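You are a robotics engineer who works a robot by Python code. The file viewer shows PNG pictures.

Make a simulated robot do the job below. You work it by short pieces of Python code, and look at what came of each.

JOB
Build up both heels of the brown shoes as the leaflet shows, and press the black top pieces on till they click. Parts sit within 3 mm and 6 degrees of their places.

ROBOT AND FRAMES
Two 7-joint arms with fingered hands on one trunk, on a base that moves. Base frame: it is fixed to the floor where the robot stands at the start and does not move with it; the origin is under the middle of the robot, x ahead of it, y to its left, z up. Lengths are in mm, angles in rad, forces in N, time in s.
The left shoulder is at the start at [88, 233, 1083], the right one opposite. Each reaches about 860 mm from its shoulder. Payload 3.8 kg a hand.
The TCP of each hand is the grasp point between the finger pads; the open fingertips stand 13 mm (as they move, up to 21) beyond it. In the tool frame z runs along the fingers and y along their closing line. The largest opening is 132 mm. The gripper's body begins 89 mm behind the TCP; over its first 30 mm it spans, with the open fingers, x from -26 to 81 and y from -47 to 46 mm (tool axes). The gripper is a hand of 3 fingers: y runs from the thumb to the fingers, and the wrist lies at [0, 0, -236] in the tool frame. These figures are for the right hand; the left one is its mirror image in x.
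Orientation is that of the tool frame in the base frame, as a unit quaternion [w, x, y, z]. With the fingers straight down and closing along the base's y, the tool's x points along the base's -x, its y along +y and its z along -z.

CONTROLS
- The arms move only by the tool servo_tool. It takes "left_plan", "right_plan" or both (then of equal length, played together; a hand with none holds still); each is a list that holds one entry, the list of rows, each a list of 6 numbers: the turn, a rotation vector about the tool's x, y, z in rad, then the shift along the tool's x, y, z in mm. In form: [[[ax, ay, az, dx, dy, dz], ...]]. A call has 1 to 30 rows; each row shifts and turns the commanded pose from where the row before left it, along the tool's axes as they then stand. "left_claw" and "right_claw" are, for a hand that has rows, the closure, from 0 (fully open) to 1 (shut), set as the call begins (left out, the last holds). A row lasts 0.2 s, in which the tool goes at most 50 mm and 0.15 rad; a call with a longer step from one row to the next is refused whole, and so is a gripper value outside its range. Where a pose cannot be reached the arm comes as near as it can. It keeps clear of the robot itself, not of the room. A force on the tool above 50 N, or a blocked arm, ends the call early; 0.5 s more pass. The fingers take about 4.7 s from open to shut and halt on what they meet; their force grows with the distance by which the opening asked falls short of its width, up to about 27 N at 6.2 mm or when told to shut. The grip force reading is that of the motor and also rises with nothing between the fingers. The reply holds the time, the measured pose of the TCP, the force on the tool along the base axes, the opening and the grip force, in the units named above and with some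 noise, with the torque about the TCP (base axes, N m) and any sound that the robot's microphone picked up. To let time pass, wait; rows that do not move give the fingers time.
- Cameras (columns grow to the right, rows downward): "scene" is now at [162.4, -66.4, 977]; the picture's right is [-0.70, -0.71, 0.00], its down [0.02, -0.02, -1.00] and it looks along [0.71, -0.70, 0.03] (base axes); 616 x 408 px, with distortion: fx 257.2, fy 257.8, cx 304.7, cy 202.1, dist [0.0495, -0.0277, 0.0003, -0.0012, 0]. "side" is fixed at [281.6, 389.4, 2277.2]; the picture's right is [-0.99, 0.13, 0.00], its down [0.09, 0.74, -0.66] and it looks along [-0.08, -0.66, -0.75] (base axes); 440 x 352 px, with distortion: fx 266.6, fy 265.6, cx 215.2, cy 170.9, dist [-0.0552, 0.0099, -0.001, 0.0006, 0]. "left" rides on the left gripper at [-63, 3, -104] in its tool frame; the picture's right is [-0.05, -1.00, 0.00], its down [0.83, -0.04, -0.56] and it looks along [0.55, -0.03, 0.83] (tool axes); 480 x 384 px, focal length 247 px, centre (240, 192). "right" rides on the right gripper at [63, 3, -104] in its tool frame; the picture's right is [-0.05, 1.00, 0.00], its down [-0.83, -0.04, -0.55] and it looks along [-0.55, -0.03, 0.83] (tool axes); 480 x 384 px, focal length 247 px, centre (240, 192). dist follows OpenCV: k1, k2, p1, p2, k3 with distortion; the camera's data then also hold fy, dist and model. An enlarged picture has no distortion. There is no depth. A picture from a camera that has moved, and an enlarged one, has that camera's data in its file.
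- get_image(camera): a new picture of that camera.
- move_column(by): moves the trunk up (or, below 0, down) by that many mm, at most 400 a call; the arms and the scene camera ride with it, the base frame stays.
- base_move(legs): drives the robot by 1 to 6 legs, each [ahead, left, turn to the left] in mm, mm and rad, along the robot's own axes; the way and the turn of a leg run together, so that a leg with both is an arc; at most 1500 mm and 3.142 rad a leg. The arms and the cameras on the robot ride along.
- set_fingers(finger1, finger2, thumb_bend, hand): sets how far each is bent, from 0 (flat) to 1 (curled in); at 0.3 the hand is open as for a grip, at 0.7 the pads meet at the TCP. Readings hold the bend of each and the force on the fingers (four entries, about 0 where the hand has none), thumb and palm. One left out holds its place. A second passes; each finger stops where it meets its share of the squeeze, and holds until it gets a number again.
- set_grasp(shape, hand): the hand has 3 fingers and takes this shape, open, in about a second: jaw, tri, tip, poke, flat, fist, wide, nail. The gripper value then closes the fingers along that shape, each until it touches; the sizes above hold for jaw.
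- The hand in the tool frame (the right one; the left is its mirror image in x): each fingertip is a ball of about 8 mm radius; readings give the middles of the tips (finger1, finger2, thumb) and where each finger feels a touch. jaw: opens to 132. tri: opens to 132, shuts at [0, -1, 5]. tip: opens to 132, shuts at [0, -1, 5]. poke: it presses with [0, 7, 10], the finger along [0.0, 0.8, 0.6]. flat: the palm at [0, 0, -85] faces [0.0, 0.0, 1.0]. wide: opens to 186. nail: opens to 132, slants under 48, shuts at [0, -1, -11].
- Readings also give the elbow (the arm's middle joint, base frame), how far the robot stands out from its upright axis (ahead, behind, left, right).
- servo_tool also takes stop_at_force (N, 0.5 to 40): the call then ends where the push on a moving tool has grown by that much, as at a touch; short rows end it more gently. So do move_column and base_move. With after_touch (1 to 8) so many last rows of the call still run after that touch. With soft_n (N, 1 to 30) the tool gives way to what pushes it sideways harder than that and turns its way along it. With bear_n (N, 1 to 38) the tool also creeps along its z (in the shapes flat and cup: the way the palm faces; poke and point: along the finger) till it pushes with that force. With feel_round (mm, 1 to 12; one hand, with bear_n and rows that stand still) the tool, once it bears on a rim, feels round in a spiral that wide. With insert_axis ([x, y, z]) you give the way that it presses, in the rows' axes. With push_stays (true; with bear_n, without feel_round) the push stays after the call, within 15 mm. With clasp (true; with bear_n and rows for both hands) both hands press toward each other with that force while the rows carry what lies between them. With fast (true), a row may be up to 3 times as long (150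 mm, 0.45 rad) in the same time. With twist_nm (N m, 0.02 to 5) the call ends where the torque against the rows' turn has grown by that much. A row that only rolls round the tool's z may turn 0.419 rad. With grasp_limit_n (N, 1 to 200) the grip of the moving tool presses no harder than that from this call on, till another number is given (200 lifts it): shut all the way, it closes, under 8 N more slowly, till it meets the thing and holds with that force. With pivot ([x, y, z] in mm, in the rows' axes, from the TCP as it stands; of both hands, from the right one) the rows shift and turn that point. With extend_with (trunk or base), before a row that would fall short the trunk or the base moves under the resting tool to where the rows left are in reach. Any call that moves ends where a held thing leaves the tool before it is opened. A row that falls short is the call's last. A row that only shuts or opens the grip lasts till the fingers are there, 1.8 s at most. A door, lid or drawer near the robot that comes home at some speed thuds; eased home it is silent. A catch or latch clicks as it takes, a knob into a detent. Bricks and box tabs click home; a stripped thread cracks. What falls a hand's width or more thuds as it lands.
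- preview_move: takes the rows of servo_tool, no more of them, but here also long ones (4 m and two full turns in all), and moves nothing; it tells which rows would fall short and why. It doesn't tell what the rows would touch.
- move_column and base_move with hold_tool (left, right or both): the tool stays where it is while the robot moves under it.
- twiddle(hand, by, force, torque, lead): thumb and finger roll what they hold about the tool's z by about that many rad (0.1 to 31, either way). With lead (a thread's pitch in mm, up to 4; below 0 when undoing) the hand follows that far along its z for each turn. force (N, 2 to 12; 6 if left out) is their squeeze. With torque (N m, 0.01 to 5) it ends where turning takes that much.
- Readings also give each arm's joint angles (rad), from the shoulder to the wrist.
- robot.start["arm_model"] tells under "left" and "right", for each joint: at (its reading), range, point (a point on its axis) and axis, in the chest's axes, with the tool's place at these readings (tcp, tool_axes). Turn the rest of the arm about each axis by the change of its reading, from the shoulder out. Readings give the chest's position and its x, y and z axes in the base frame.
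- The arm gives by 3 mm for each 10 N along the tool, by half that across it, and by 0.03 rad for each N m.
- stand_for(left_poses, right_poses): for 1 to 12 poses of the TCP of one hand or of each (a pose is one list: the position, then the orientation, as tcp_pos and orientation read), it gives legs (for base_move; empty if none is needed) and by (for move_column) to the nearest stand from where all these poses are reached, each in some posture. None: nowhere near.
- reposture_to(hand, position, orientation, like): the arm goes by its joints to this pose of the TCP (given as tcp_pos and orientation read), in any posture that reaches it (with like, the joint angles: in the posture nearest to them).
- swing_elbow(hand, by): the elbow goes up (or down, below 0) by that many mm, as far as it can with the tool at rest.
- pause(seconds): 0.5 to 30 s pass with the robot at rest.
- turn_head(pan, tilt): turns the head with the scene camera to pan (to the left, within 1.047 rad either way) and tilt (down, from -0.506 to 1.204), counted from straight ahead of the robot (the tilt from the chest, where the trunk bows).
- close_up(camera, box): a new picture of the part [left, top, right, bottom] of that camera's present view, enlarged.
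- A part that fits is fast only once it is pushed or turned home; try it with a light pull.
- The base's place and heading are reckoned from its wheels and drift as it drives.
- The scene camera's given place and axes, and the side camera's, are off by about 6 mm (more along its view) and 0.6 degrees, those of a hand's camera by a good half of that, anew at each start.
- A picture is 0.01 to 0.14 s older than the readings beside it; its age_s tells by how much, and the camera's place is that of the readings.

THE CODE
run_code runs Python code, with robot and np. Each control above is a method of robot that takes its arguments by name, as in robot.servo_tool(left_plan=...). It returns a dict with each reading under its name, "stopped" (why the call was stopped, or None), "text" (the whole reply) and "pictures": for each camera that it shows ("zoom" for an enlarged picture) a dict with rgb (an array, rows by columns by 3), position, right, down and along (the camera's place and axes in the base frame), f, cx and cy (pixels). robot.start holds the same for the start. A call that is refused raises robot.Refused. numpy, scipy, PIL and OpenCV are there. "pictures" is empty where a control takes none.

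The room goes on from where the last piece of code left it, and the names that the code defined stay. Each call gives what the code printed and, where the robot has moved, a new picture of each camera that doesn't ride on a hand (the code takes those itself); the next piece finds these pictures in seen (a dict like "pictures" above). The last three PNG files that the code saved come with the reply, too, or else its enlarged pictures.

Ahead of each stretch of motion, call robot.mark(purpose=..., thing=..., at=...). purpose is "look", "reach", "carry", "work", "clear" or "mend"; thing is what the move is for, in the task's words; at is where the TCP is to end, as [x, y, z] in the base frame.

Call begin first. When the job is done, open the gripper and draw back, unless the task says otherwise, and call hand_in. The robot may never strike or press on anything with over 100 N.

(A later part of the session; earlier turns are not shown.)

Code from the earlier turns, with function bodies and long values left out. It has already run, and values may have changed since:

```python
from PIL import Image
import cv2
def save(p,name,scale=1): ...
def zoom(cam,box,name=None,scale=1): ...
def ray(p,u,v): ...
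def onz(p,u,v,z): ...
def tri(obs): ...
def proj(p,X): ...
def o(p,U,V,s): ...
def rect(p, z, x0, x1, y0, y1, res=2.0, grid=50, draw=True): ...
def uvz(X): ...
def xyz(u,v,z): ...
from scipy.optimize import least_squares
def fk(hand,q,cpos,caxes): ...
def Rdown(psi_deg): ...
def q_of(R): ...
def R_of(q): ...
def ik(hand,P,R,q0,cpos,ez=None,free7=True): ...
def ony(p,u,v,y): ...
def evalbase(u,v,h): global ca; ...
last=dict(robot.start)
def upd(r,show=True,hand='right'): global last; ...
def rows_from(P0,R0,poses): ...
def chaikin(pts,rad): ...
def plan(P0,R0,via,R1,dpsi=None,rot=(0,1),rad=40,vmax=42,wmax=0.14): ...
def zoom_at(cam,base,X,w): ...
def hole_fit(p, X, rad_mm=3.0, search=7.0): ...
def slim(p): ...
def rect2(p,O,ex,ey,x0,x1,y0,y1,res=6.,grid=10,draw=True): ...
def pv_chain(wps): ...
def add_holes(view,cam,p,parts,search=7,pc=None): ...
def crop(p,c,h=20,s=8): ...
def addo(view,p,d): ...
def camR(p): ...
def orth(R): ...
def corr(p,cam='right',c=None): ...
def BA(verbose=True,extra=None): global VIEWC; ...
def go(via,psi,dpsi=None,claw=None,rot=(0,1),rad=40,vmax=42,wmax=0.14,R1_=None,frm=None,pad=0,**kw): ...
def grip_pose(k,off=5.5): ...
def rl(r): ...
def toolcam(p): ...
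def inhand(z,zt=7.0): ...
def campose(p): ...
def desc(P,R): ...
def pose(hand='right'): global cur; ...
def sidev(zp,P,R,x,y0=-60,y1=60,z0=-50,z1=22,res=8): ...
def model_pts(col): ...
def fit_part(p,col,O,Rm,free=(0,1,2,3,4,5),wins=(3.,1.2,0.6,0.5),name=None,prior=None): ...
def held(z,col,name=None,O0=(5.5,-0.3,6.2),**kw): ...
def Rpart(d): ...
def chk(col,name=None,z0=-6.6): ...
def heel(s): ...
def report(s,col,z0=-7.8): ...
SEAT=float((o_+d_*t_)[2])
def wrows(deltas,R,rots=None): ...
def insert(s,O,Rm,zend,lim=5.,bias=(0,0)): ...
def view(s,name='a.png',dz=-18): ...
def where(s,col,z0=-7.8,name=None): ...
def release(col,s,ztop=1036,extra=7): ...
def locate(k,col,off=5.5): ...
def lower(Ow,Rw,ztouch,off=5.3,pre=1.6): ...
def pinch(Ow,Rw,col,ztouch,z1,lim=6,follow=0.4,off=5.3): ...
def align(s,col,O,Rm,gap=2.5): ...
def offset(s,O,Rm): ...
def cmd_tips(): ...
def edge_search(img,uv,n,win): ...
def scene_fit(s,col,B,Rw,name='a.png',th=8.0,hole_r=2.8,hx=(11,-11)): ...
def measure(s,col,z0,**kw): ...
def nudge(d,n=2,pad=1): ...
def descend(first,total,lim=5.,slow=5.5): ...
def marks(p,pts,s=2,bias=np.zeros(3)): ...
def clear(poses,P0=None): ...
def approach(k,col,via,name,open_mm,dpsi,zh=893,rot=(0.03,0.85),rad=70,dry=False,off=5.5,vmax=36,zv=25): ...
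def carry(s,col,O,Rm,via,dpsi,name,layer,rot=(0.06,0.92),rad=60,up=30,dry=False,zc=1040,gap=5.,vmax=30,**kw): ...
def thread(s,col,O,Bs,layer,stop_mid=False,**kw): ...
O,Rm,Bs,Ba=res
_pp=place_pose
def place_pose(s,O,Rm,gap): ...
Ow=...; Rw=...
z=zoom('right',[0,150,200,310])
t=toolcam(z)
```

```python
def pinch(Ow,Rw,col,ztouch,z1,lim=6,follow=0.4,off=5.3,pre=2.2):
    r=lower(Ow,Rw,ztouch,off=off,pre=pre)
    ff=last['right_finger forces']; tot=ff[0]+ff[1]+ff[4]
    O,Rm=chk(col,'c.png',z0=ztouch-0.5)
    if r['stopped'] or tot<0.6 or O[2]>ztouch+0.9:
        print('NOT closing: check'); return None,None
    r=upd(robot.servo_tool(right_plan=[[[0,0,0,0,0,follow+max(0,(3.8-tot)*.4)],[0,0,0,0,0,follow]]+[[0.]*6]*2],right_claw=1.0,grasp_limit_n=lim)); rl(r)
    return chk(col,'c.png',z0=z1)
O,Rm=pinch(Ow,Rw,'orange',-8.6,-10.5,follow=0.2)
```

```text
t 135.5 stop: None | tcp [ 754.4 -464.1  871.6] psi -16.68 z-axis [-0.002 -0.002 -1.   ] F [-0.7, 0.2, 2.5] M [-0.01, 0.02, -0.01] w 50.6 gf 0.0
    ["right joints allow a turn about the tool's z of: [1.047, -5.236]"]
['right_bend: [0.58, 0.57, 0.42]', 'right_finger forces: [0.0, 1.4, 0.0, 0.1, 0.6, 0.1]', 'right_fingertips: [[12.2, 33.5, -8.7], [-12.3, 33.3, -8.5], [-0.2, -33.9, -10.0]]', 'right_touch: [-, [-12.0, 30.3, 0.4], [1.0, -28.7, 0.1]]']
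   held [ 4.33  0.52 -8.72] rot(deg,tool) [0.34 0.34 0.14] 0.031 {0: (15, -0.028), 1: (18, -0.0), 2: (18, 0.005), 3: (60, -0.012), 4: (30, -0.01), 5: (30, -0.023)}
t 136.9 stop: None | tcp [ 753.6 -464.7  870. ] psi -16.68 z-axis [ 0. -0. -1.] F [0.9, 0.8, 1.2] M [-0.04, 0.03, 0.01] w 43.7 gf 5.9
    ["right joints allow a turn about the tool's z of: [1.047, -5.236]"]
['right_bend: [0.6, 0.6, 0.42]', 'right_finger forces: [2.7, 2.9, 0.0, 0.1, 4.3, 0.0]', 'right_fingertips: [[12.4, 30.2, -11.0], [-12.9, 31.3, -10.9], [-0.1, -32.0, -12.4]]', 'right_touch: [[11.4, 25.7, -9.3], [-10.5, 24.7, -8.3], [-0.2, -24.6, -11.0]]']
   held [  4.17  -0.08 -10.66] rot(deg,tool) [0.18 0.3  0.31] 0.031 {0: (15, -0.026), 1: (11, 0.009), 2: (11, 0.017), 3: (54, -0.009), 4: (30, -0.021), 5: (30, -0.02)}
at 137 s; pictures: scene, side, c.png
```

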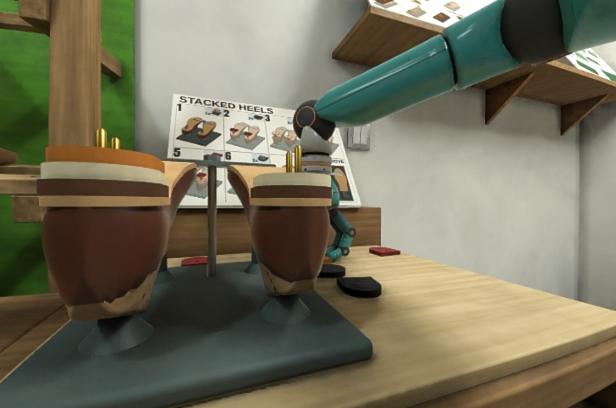

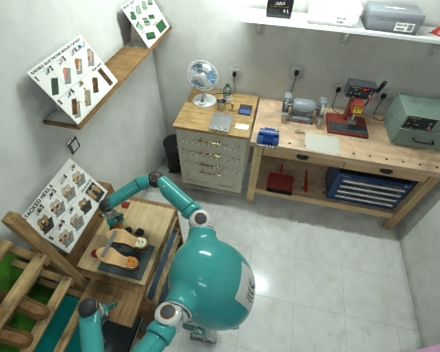

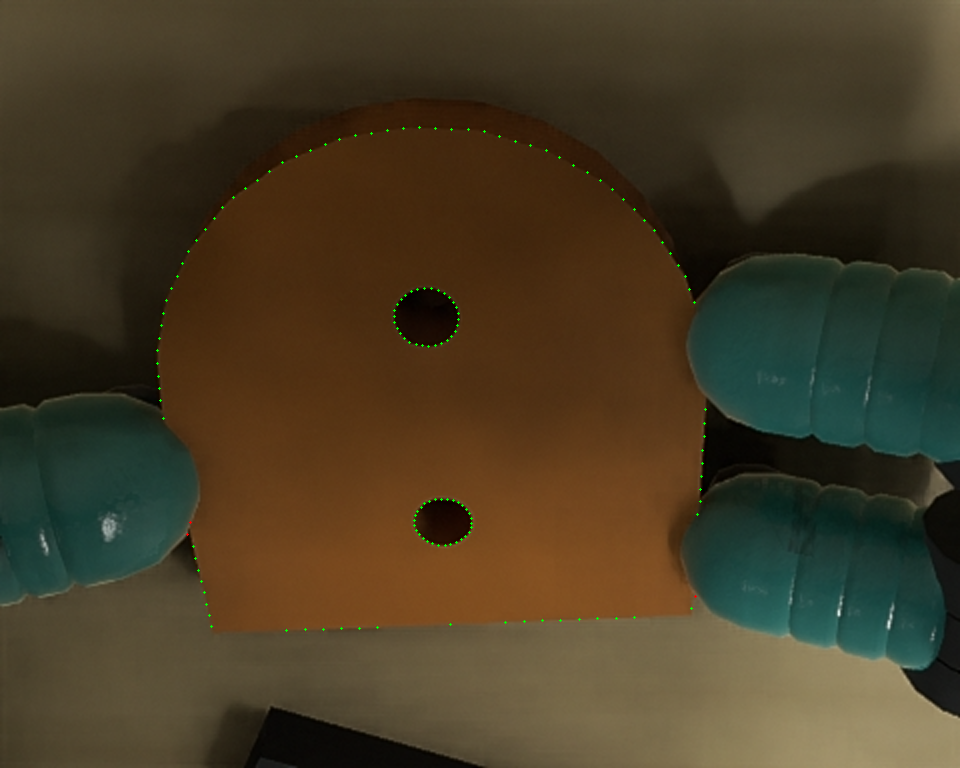

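```python
via=[xyz(865,-190,985),xyz(780,-175,1042)]
ps_=carry('R','orange',O,Rm,via,176,'second orange heel lift',2,rot=(0.17,0.95),zc=1038,dry=True)
if clear(ps_[1:-4])['shoes'][0]>10:
    O,Rm,Bs,Ba=carry('R','orange',O,Rm,via,176,'second orange heel lift',2,rot=(0.17,0.95),zc=1038)
```

```text
cmd-meas [2.02 0.45 0.06]
30 clearance {'shoes': (14.5, 'row', 0, [0.0, -52.0, -19.0], [869.0, -171.0, 887.0]), 'leaflet': (54.7, 'row', 0, [68.0, 3.0, -120.0], [869.0, -171.0, 887.0])}
every row is in reach
cmd-meas [2.02 0.45 0.06]
30 clearance {'shoes': (14.5, 'row', 0, [0.0, -52.0, -19.0], [869.0, -171.0, 887.0]), 'leaflet': (54.7, 'row', 0, [68.0, 3.0, -120.0], [869.0, -171.0, 887.0])}
every row is in reach
t 143.2 stop: None | tcp [ 586.8 -289.7 1016.8] psi 159.27 z-axis [ 0.002  0.002 -1.   ] F [-0.5, -0.1, -1.5] M [-0.02, 0.03, 0.04] w 43.7 gf 6.0
    ["right joints allow a turn about the tool's z of: [3.316, -3.142]"]
['right_bend: [0.6, 0.6, 0.42]', 'right_finger forces: [2.8, 2.8, 0.0, 0.0, 5.5, 0.1]', 'right_fingertips: [[12.4, 30.2, -11.0], [-12.9, 31.3, -10.9], [-0.1, -32.0, -12.4]]', 'right_touch: [[10.9, 24.4, -9.8], [-11.3, 25.3, -10.3], [0.2, -25.0, -11.2]]']
   held [  4.19   0.05 -10.83] rot(deg,tool) [0.55 0.05 0.35] 0.036 {0: (23, -0.034), 1: (9, 0.005), 2: (10, 0.008), 3: (53, -0.015), 4: (30, -0.026), 5: (30, -0.028)}
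   arm: underside-peg tops [-0.26 -1.17  5.64] yaw err 0.03 | [ 586.67 -288.89 1016.8 ] psi 159.35 z [2.8 2.7] age 0.045
   scene: underside-peg tops [-0.21 -0.86  5.82] vs arm [0.05 0.32 0.19] drot [-0.11 -0.46 -0.13] shift [-0.5  1.3] inl 225 / 260
at 143 s; pictures: scene, side, c.png, a.png
```

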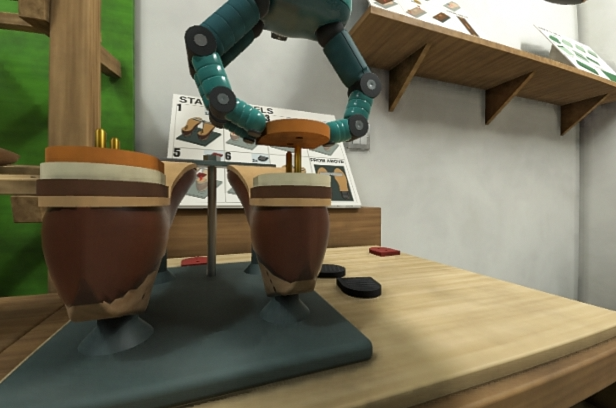

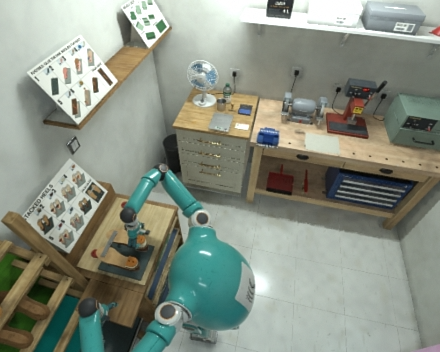

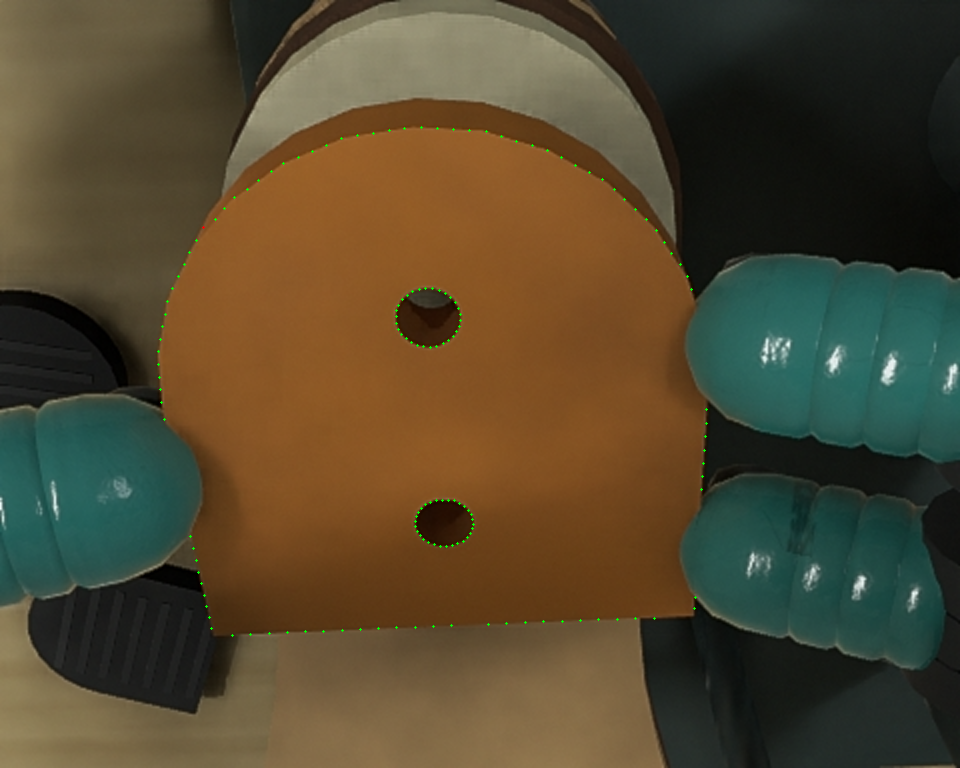

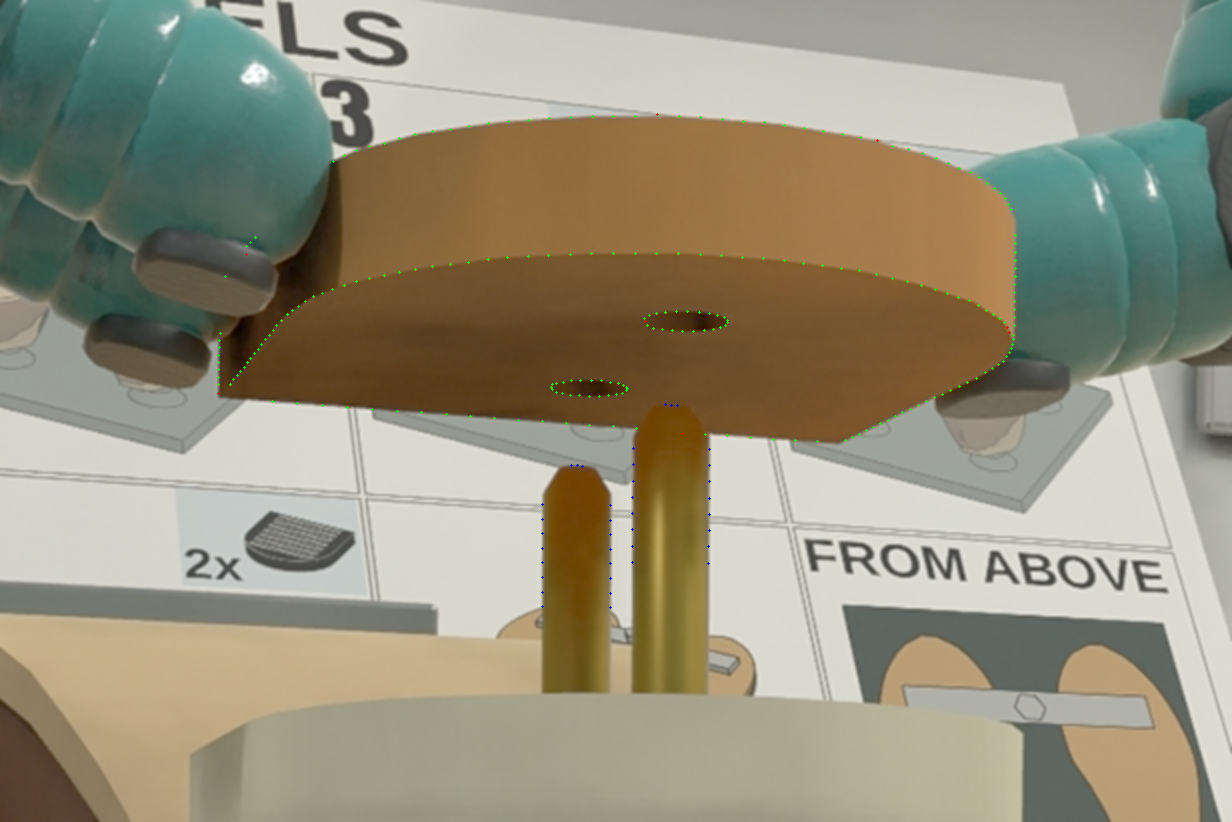

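```python
def thread(s,col,O,Bs,layer,above=2.6,**kw):
    H,a=heel(s)
    for it in range(3):
        e=H-Bs
        if np.linalg.norm(e[:2])<1.05: break
        nudge([e[0]*.85,e[1]*.85,min(0,e[2]+1.7)],pad=0); O,Rm,Bs,Ba=measure(s,col,O[2],**kw)
    e=H-Bs
    if np.linalg.norm(e[:2])>1.05: print('not aligned'); return None
    r=descend([e[0]*.7,e[1]*.7,min(-.3,e[2]+0.8)],Bs[2]-(SEAT+8*layer+above),slow=-e[2]+4)
    O,Rm=where(s,col,O[2]); view(s,'b.png'); return r
r=thread('R','orange',O,Bs,2)
```

```text
t 145.6 stop: None | tcp [ 589.1 -286.8  992.1] psi 159.27 z-axis [ 0.004  0.001 -1.   ] F [-0.6, -0.2, -0.4] M [-0.03, -0.04, 0.0] w 43.7 gf 5.9
    ["right joints allow a turn about the tool's z of: [3.316, -3.142]"]
['right_bend: [0.6, 0.6, 0.42]', 'right_finger forces: [2.7, 2.8, 0.0, 0.1, 5.6, 0.1]', 'right_fingertips: [[12.4, 30.2, -11.0], [-12.9, 31.3, -10.9], [-0.1, -32.0, -12.4]]', 'right_touch: [[11.8, 24.1, -10.3], [-10.7, 25.5, -9.9], [-0.1, -25.2, -11.0]]']
   held [  4.19   0.02 -10.77] rot(deg,tool) [0.44 0.05 0.28] 0.047 {0: (19, -0.0), 1: (9, 0.017), 2: (10, -0.0), 3: (53, -0.017), 4: (22, -0.012), 5: (21, -0.101)}
   underside: off (u,v) [2.21 0.34] over seat 17.88 | tool [ 589.52 -288.33  992.4 ] psi 159.29 z [5.5 1. ]
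at 146 s; pictures: scene, side, b.png
```

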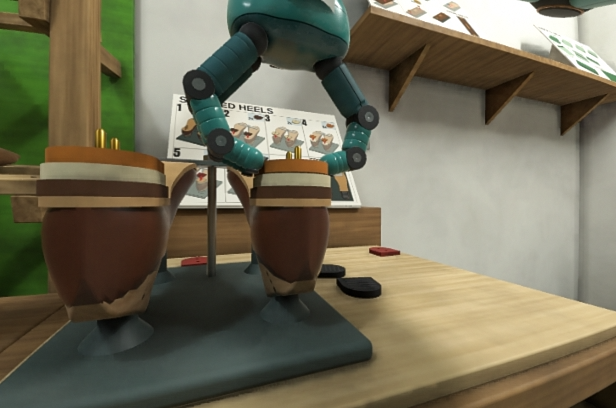

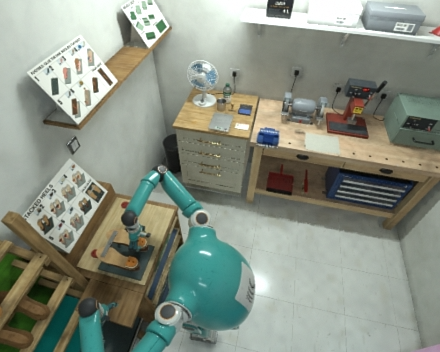

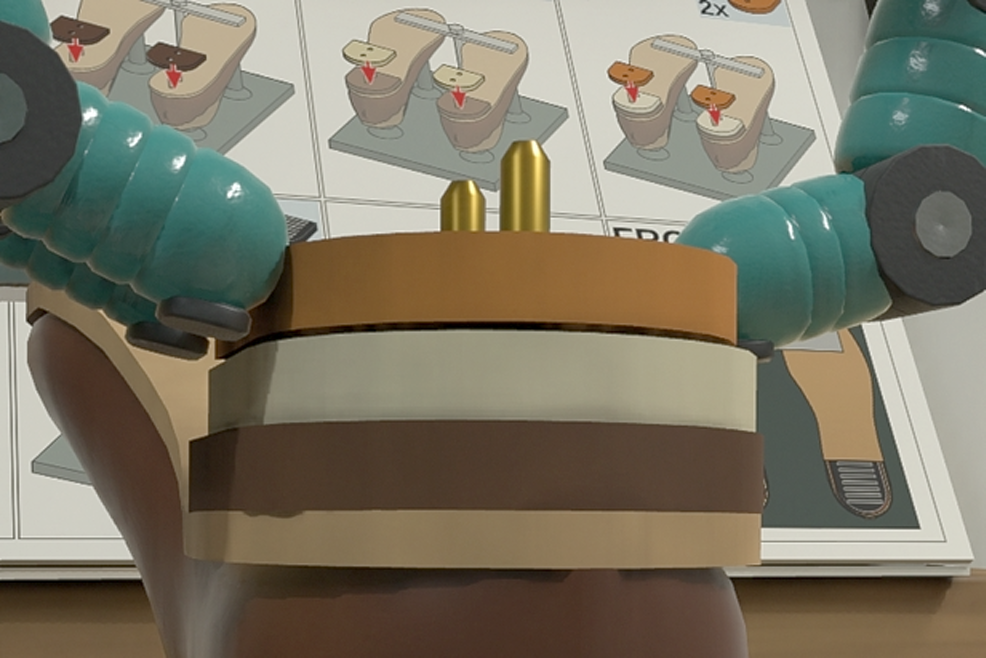

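```python
release('orange','R'); view('R')
Ow,Rw=approach('redA','red',[xyz(800,-270,1036)],'first red heel lift',48.6,-176,zh=890,rot=(0.02,0.87),zv=18)
```

```text
t 148.0 stop: None | tcp [ 588.2 -288.5 1036.1] psi 159.27 z-axis [ 0.004  0.001 -1.   ] F [-0.1, -0.5, 0.0] M [0.02, -0.02, -0.01] w 56.7 gf 0.1
    ["right joints allow a turn about the tool's z of: [3.316, -3.142]"]
['right_bend: [0.55, 0.54, 0.42]', 'right_finger forces: [0.1, 0.0, 0.1, 0.0, 0.0, 0.1]', 'right_fingertips: [[12.3, 37.2, -5.0], [-11.9, 36.9, -5.6], [0.0, -37.3, -6.3]]']
26 clearance {'shoes': (21.1, 'row', 3, [12.0, 35.0, -6.0], [671.0, -90.0, 1036.0]), 'leaflet': (39.3, 'row', 26, [68.0, 3.0, -120.0], [889.0, -331.0, 890.0])}
every row is in reach
t 153.6 stop: None | tcp [ 718.3 -622.4  891. ] psi -16.80 z-axis [-0.002  0.    -1.   ] F [0.6, -0.6, 0.1] M [-0.01, 0.01, -0.03] w 49.0 gf 0.1
    ["right joints allow a turn about the tool's z of: [1.222, -4.887]"]
['right_bend: [0.59, 0.59, 0.42]', 'right_finger forces: [0.0, 0.0, 0.0, 0.0, 0.0, 0.0]', 'right_fingertips: [[11.8, 31.9, -10.0], [-11.8, 32.2, -10.4], [-0.1, -33.0, -10.5]]']
[2.168, 1.257, -1.784, 1.229, 1.932, -1.412, 1.868]
   part moved [ 0.16  0.53 -0.48] yaw -0.04 0.032 {0: (24, -0.056), 1: (18, 0.003), 2: (18, 0.014), 3: (60, -0.001), 4: (30, -0.017), 5: (30, -0.012)} | in tool [ 4.91 -2.72 11.07]
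at 154 s; pictures: scene, side, a.png, b.png, c.png
```

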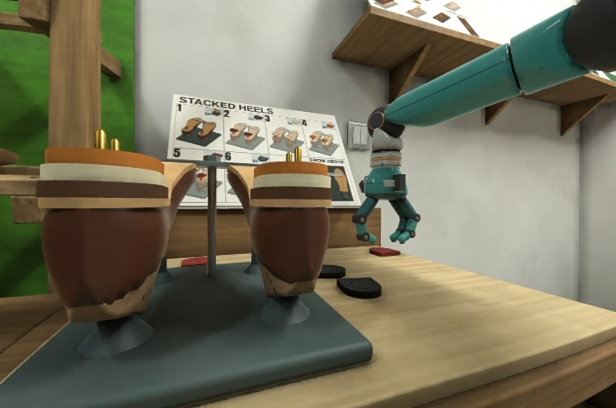

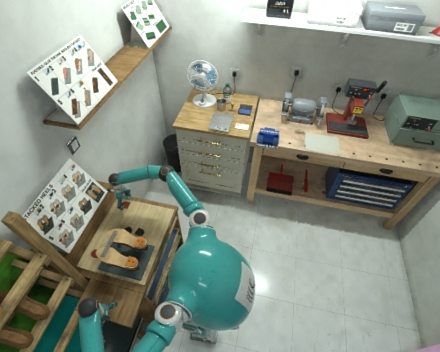

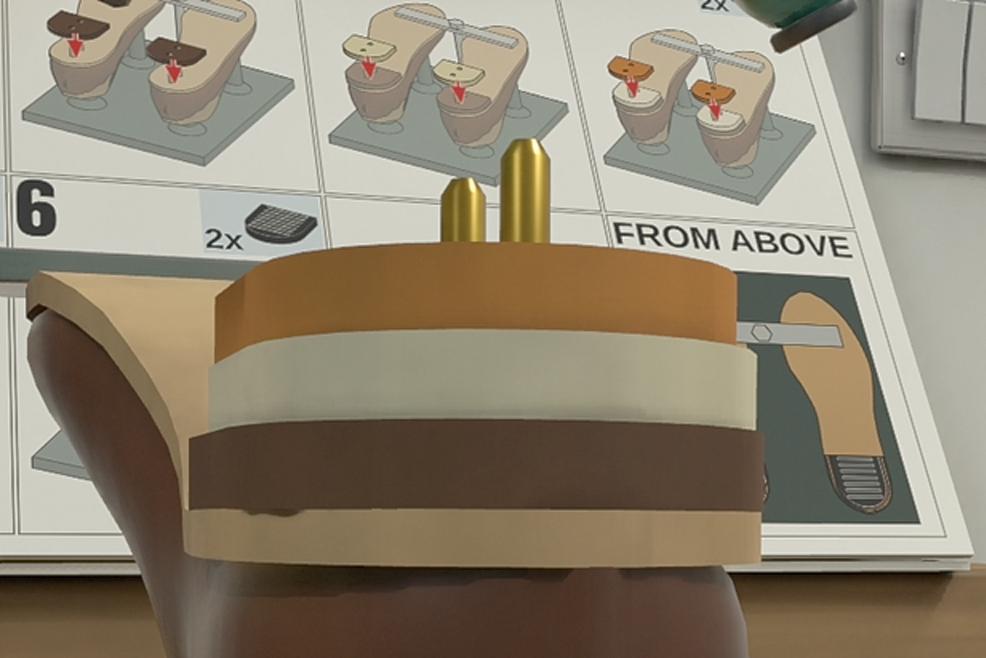

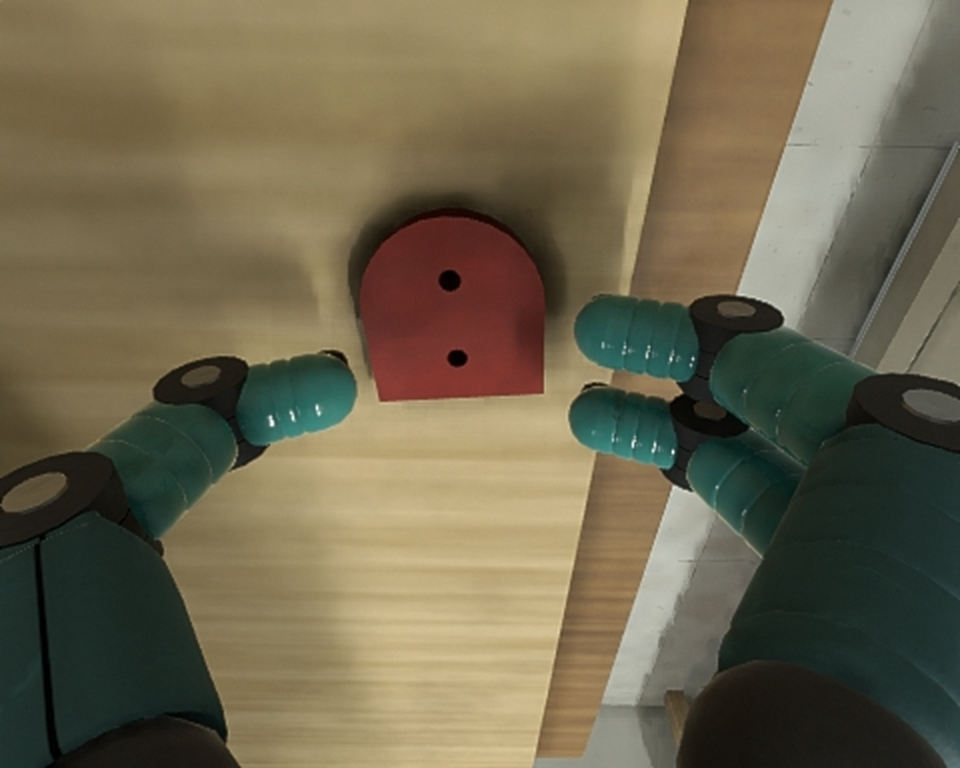

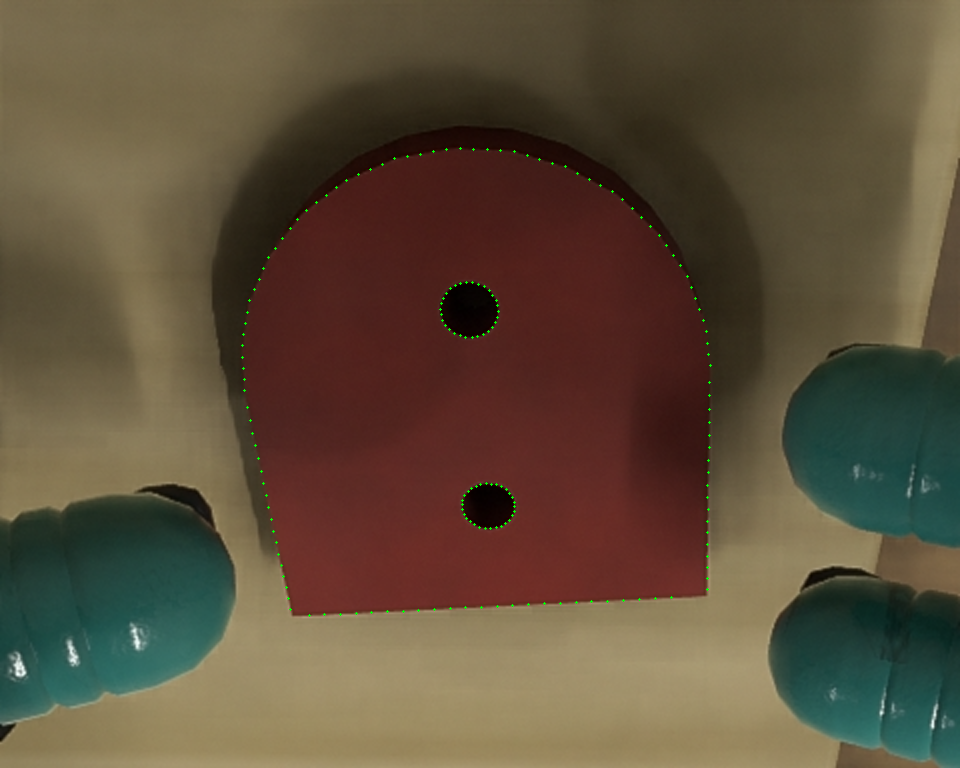

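```python
O,Rm=pinch(Ow,Rw,'red',-9.8,-11,follow=0.1,pre=2.0); zoom('scene',[335,205,435,272],'a.png',2)
```

```text
t 155.4 stop: None | tcp [ 716.3 -619.4  870.5] psi -16.80 z-axis [-0.    -0.002 -1.   ] F [-1.8, -0.5, 3.8] M [-0.04, 0.0, 0.02] w 49.1 gf 0.0
    ["right joints allow a turn about the tool's z of: [1.222, -4.887]"]
['right_bend: [0.59, 0.59, 0.42]', 'right_finger forces: [1.9, 0.9, 0.0, 0.0, 1.1, 0.0]', 'right_fingertips: [[11.8, 31.9, -10.0], [-11.8, 31.8, -10.8], [-0.1, -33.0, -10.5]]', 'right_touch: [[10.8, 29.3, -2.6], [-11.9, 27.6, -2.6], [-0.2, -27.4, -1.2]]']
   held [  6.54   0.45 -10.3 ] rot(deg,tool) [ 0.19  0.17 -0.32] 0.033 {0: (24, -0.035), 1: (18, -0.005), 2: (18, 0.006), 3: (60, -0.012), 4: (30, -0.009), 5: (30, -0.014)}
t 156.8 stop: None | tcp [ 716.4 -618.6  869.8] psi -16.68 z-axis [-0.001 -0.004 -1.   ] F [0.1, -0.6, 2.7] M [-0.08, 0.0, 0.02] w 42.5 gf 6.2
    ["right joints allow a turn about the tool's z of: [1.222, -4.887]"]
['right_bend: [0.61, 0.61, 0.44]', 'right_finger forces: [4.5, 3.9, 0.0, 0.1, 5.7, 0.1]', 'right_fingertips: [[11.3, 29.4, -11.2], [-12.7, 29.5, -11.5], [0.4, -29.8, -11.8]]', 'right_touch: [[11.2, 24.5, -8.1], [-11.8, 24.0, -9.8], [-0.4, -25.0, -11.4]]']
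   held [  6.56   0.18 -11.13] rot(deg,tool) [0.24 0.17 0.42] 0.033 {0: (24, -0.021), 1: (8, 0.008), 2: (9, 0.01), 3: (55, -0.01), 4: (30, -0.007), 5: (30, -0.013)}
at 157 s; pictures: scene, side, c.png, a.png
```

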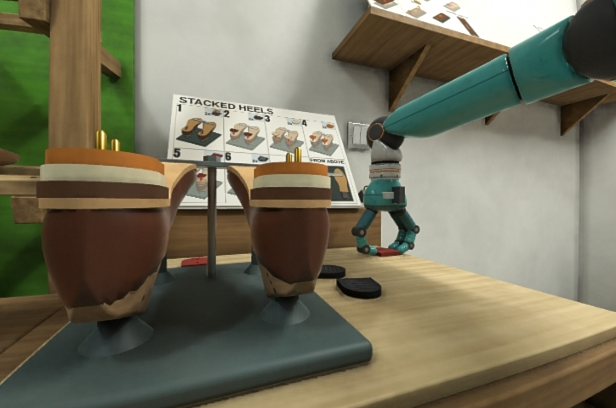

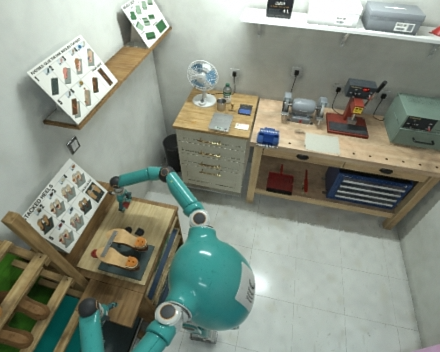

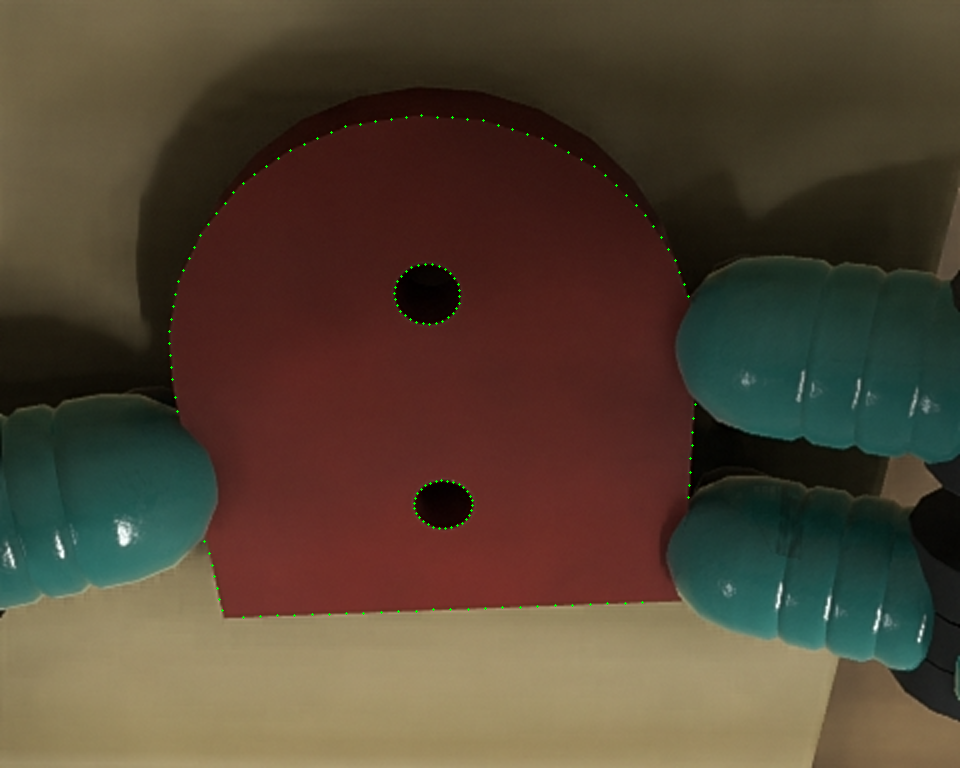

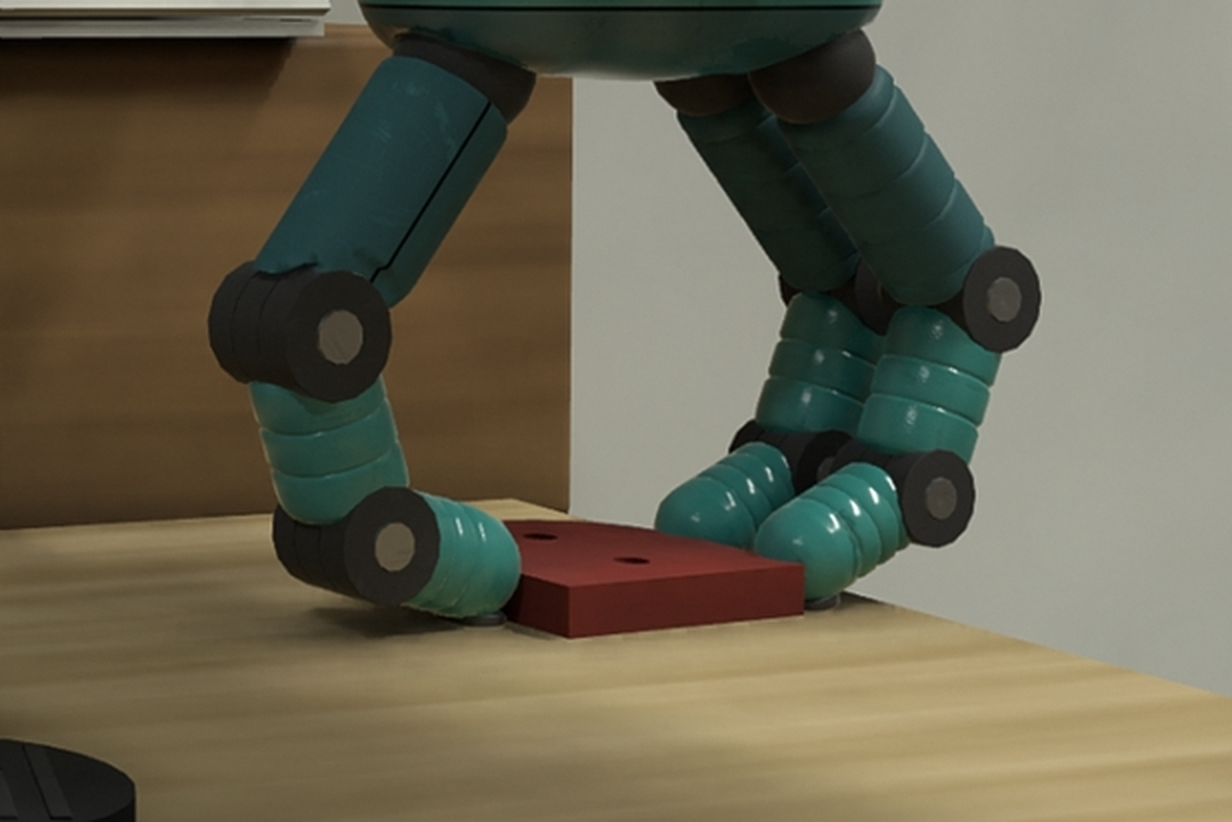

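```python
import inspect
for cam in ['scene','side','right']:
    p=robot.get_image(camera=cam)['pictures'][cam]
    Image.fromarray(cv2.resize(p['rgb'],None,fx=2,fy=2,interpolation=cv2.INTER_CUBIC)).save(cam+'.png')
```

```text
at 157 s; pictures: scene.png, side.png, right.png
```

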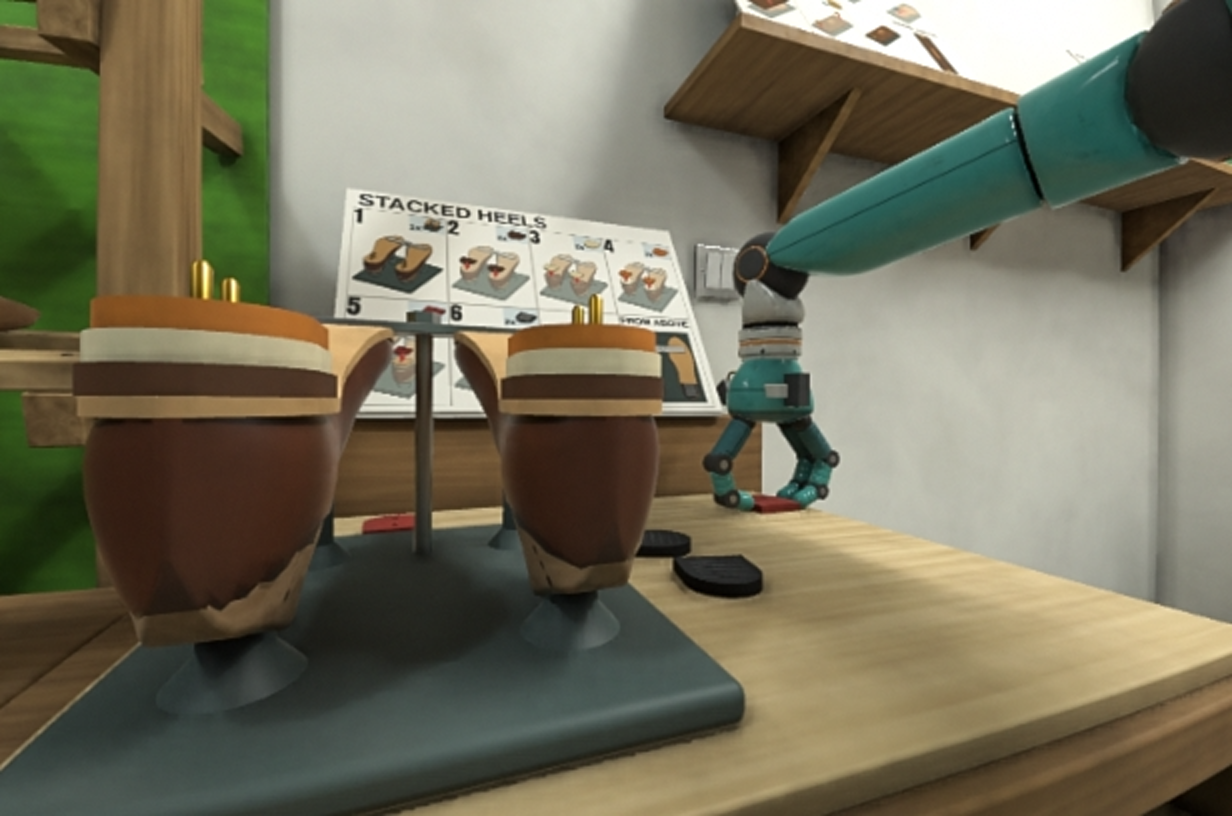

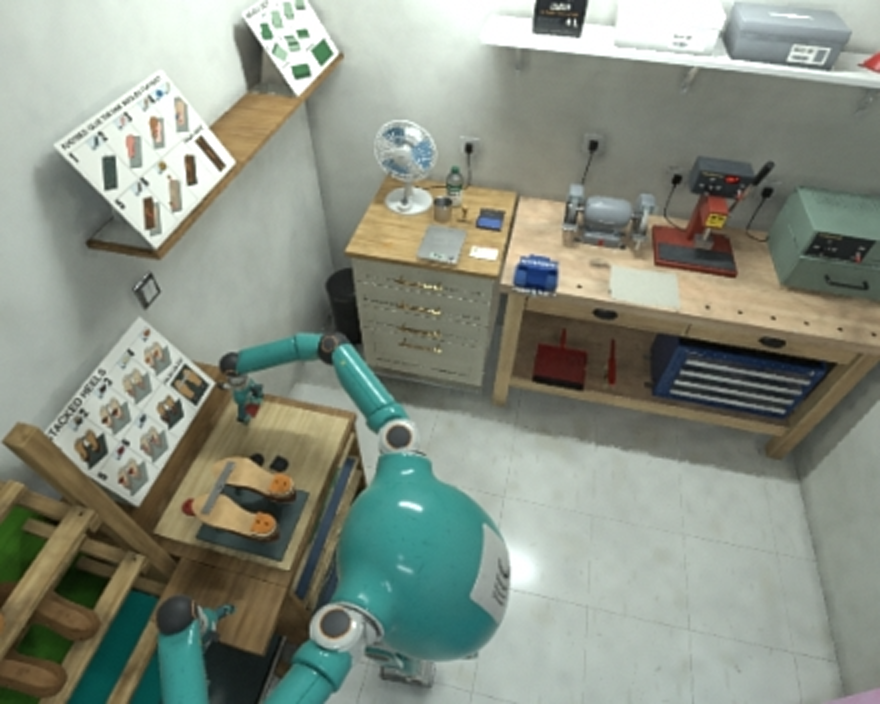

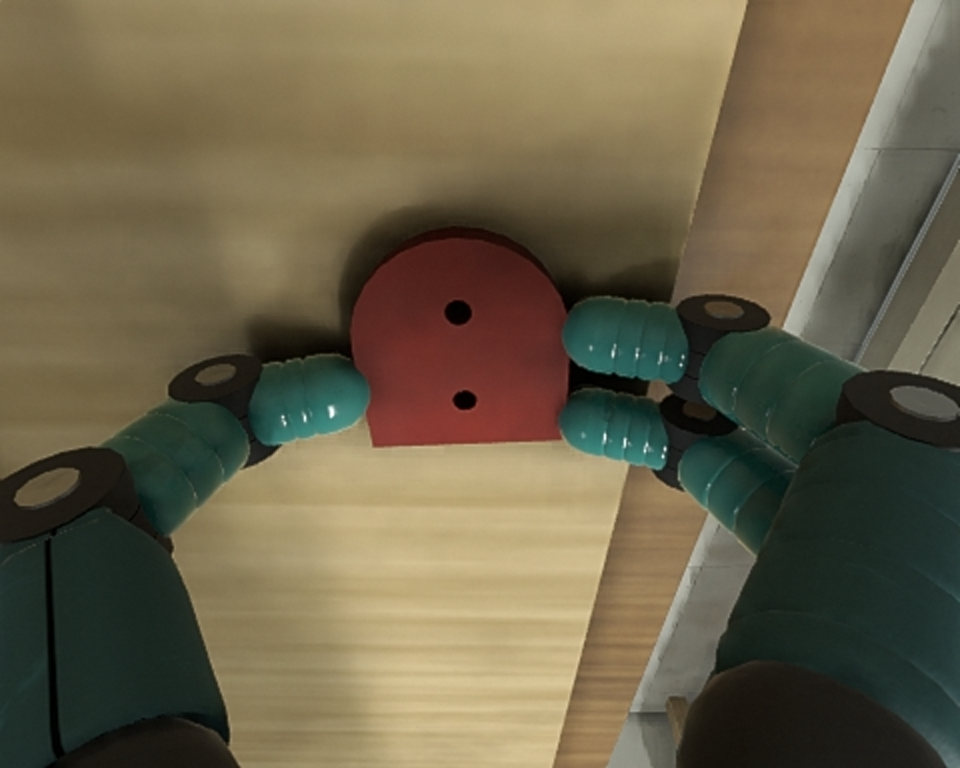

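```python
print(uvz(pose()[0]), last['right_joint angles'])
ps_=carry('R','red',O,Rm,[xyz(790,-230,1040)],176,'first red heel lift',3,zc=1038,dry=True)
for p,R in ps_: print(uvz(p).round(1), round(np.degrees(np.arctan2(R[1,0],R[0,0])),1))
```

```text
[ 888.385 -329.552  868.152] [2.129, 1.253, -1.782, 1.255, 1.915, -1.367, 1.887]
cmd-meas [ 0.43 -0.01 -0.72]
29 clearance {'shoes': (21.6, 'row', 23, [12.0, 35.0, -6.0], [676.0, -90.0, 1037.0]), 'leaflet': (38.7, 'row', 0, [68.0, 3.0, -120.0], [887.0, -328.0, 885.0])}
every row is in reach
[ 888.8 -329.6  870.4] -16.6
[ 886.9 -327.6  885. ] -16.6
[ 880.1 -320.8  904.3] -11.9
[ 873.4 -314.   917.6] -4.2
[ 865.9 -306.4  930.1] 3.4
[ 857.9 -298.4  942. ] 11.1
[ 849.8 -290.2  953.7] 18.8
[ 841.7 -282.1  965.5] 26.5
[ 833.5 -273.9  977.2] 34.1
[ 825.4 -265.7  988.9] 41.8
[ 817.3 -257.4 1000.5] 49.5
[ 808.6 -248.5 1011.2] 57.2
[ 799.4 -238.5 1020.5] 64.8
[ 789.6 -227.7 1028. ] 72.5
[ 779.5 -216.1 1033.7] 80.2
[ 769.1 -203.9 1037.4] 87.8
[ 758.6 -191.4 1039.2] 95.5
[ 748.2 -178.7 1039.4] 103.2
[ 737.8 -165.9 1039.2] 110.9
[ 727.5 -153.2 1039.1] 118.5
[ 717.1 -140.5 1038.9] 126.2
[ 706.7 -127.7 1038.8] 133.9
[ 696.3 -115.  1038.6] 141.6
[ 685.9 -102.2 1038.3] 149.2
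[ 675.6  -89.5 1037. ] 156.9
[ 660.1  -70.5 1030.6] 159.4
[ 654.9  -64.1 1019.2] 159.4
[ 654.9  -64.1 1016.9] 159.4
[ 654.9  -64.1 1016.2] 159.4
at 157 s; pictures: scene, side
```

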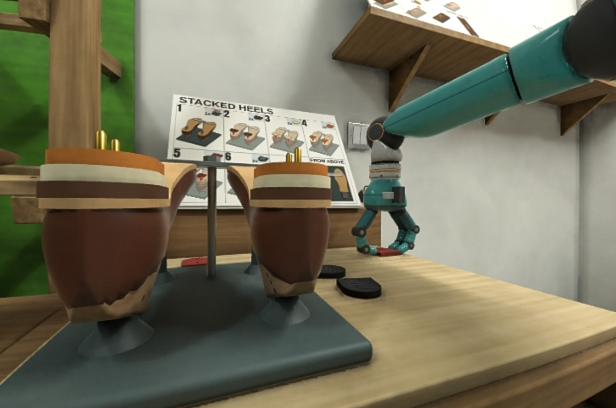

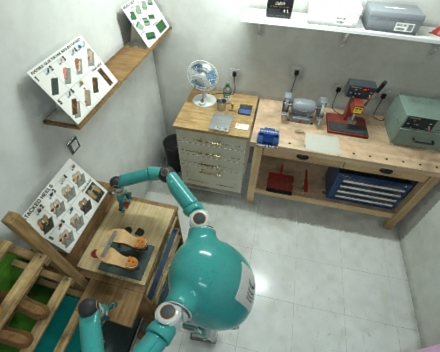

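```python
sc=robot.get_image(camera='scene')['pictures']['scene']; sd=robot.get_image(camera='side')['pictures']['side']
for a_,b_ in (((370,7),(82,127)),((332.5,55),(44,121.5))):
    so=least_squares(lambda X:np.r_[proj(corr(sc,'scene'),X)-a_,proj(sd,X)-b_],[800,-500,1300.]); print(uvz(so.x).round(),so.fun.round(1))
```

```text
[ 998. -372. 1447.] [ 1.3 -0.1 -2.2  1.5]
[1208. -375. 1443.] [ 1.1 -0.2 -1.2  1.1]
at 157 s; pictures: none, as the robot has not moved
```

```python
O,Rm,Bs,Ba=carry('R','red',O,Rm,[xyz(790,-230,1040)],176,'first red heel lift',3,zc=1038,up=40)
```

```text
cmd-meas [ 0.43 -0.01 -0.72]
29 clearance {'shoes': (21.6, 'row', 23, [12.0, 35.0, -6.0], [676.0, -90.0, 1037.0]), 'leaflet': (38.2, 'row', 0, [68.0, 3.0, -120.0], [888.0, -328.0, 885.0])}
every row is in reach
t 162.9 stop: None | tcp [ 591.3 -290.4 1018.4] psi 159.49 z-axis [-0.004  0.003 -1.   ] F [0.4, -0.6, 0.0] M [-0.03, -0.01, 0.02] w 42.5 gf 5.3
    ["right joints allow a turn about the tool's z of: [3.316, -3.142]"]
['right_bend: [0.61, 0.61, 0.44]', 'right_finger forces: [3.1, 2.9, 0.0, 0.0, 5.9, 0.0]', 'right_fingertips: [[11.3, 29.4, -11.2], [-11.7, 29.1, -11.1], [0.4, -29.8, -11.8]]', 'right_touch: [[11.6, 23.1, -10.1], [-10.4, 22.8, -11.2], [0.1, -23.4, -11.0]]']
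   held [  6.55   0.15 -11.26] rot(deg,tool) [-0.13  0.99  0.43] 0.036 {0: (24, -0.03), 1: (6, 0.011), 2: (9, 0.026), 3: (54, -0.016), 4: (30, -0.013), 5: (30, -0.02)}
   arm: underside-peg tops [-0.02 -1.66  7.47] yaw err 0.25 | [ 588.98 -290.47 1018.17] psi 159.65 z [-3.1  2. ] age 0.043
   scene: underside-peg tops [ 0.14 -0.93  7.62] vs arm [0.16 0.73 0.15] drot [-0.04 -0.38 -0.1 ] shift [-1.2  1. ] inl 223 / 260
at 163 s; pictures: scene, side, c.png, a.png
```

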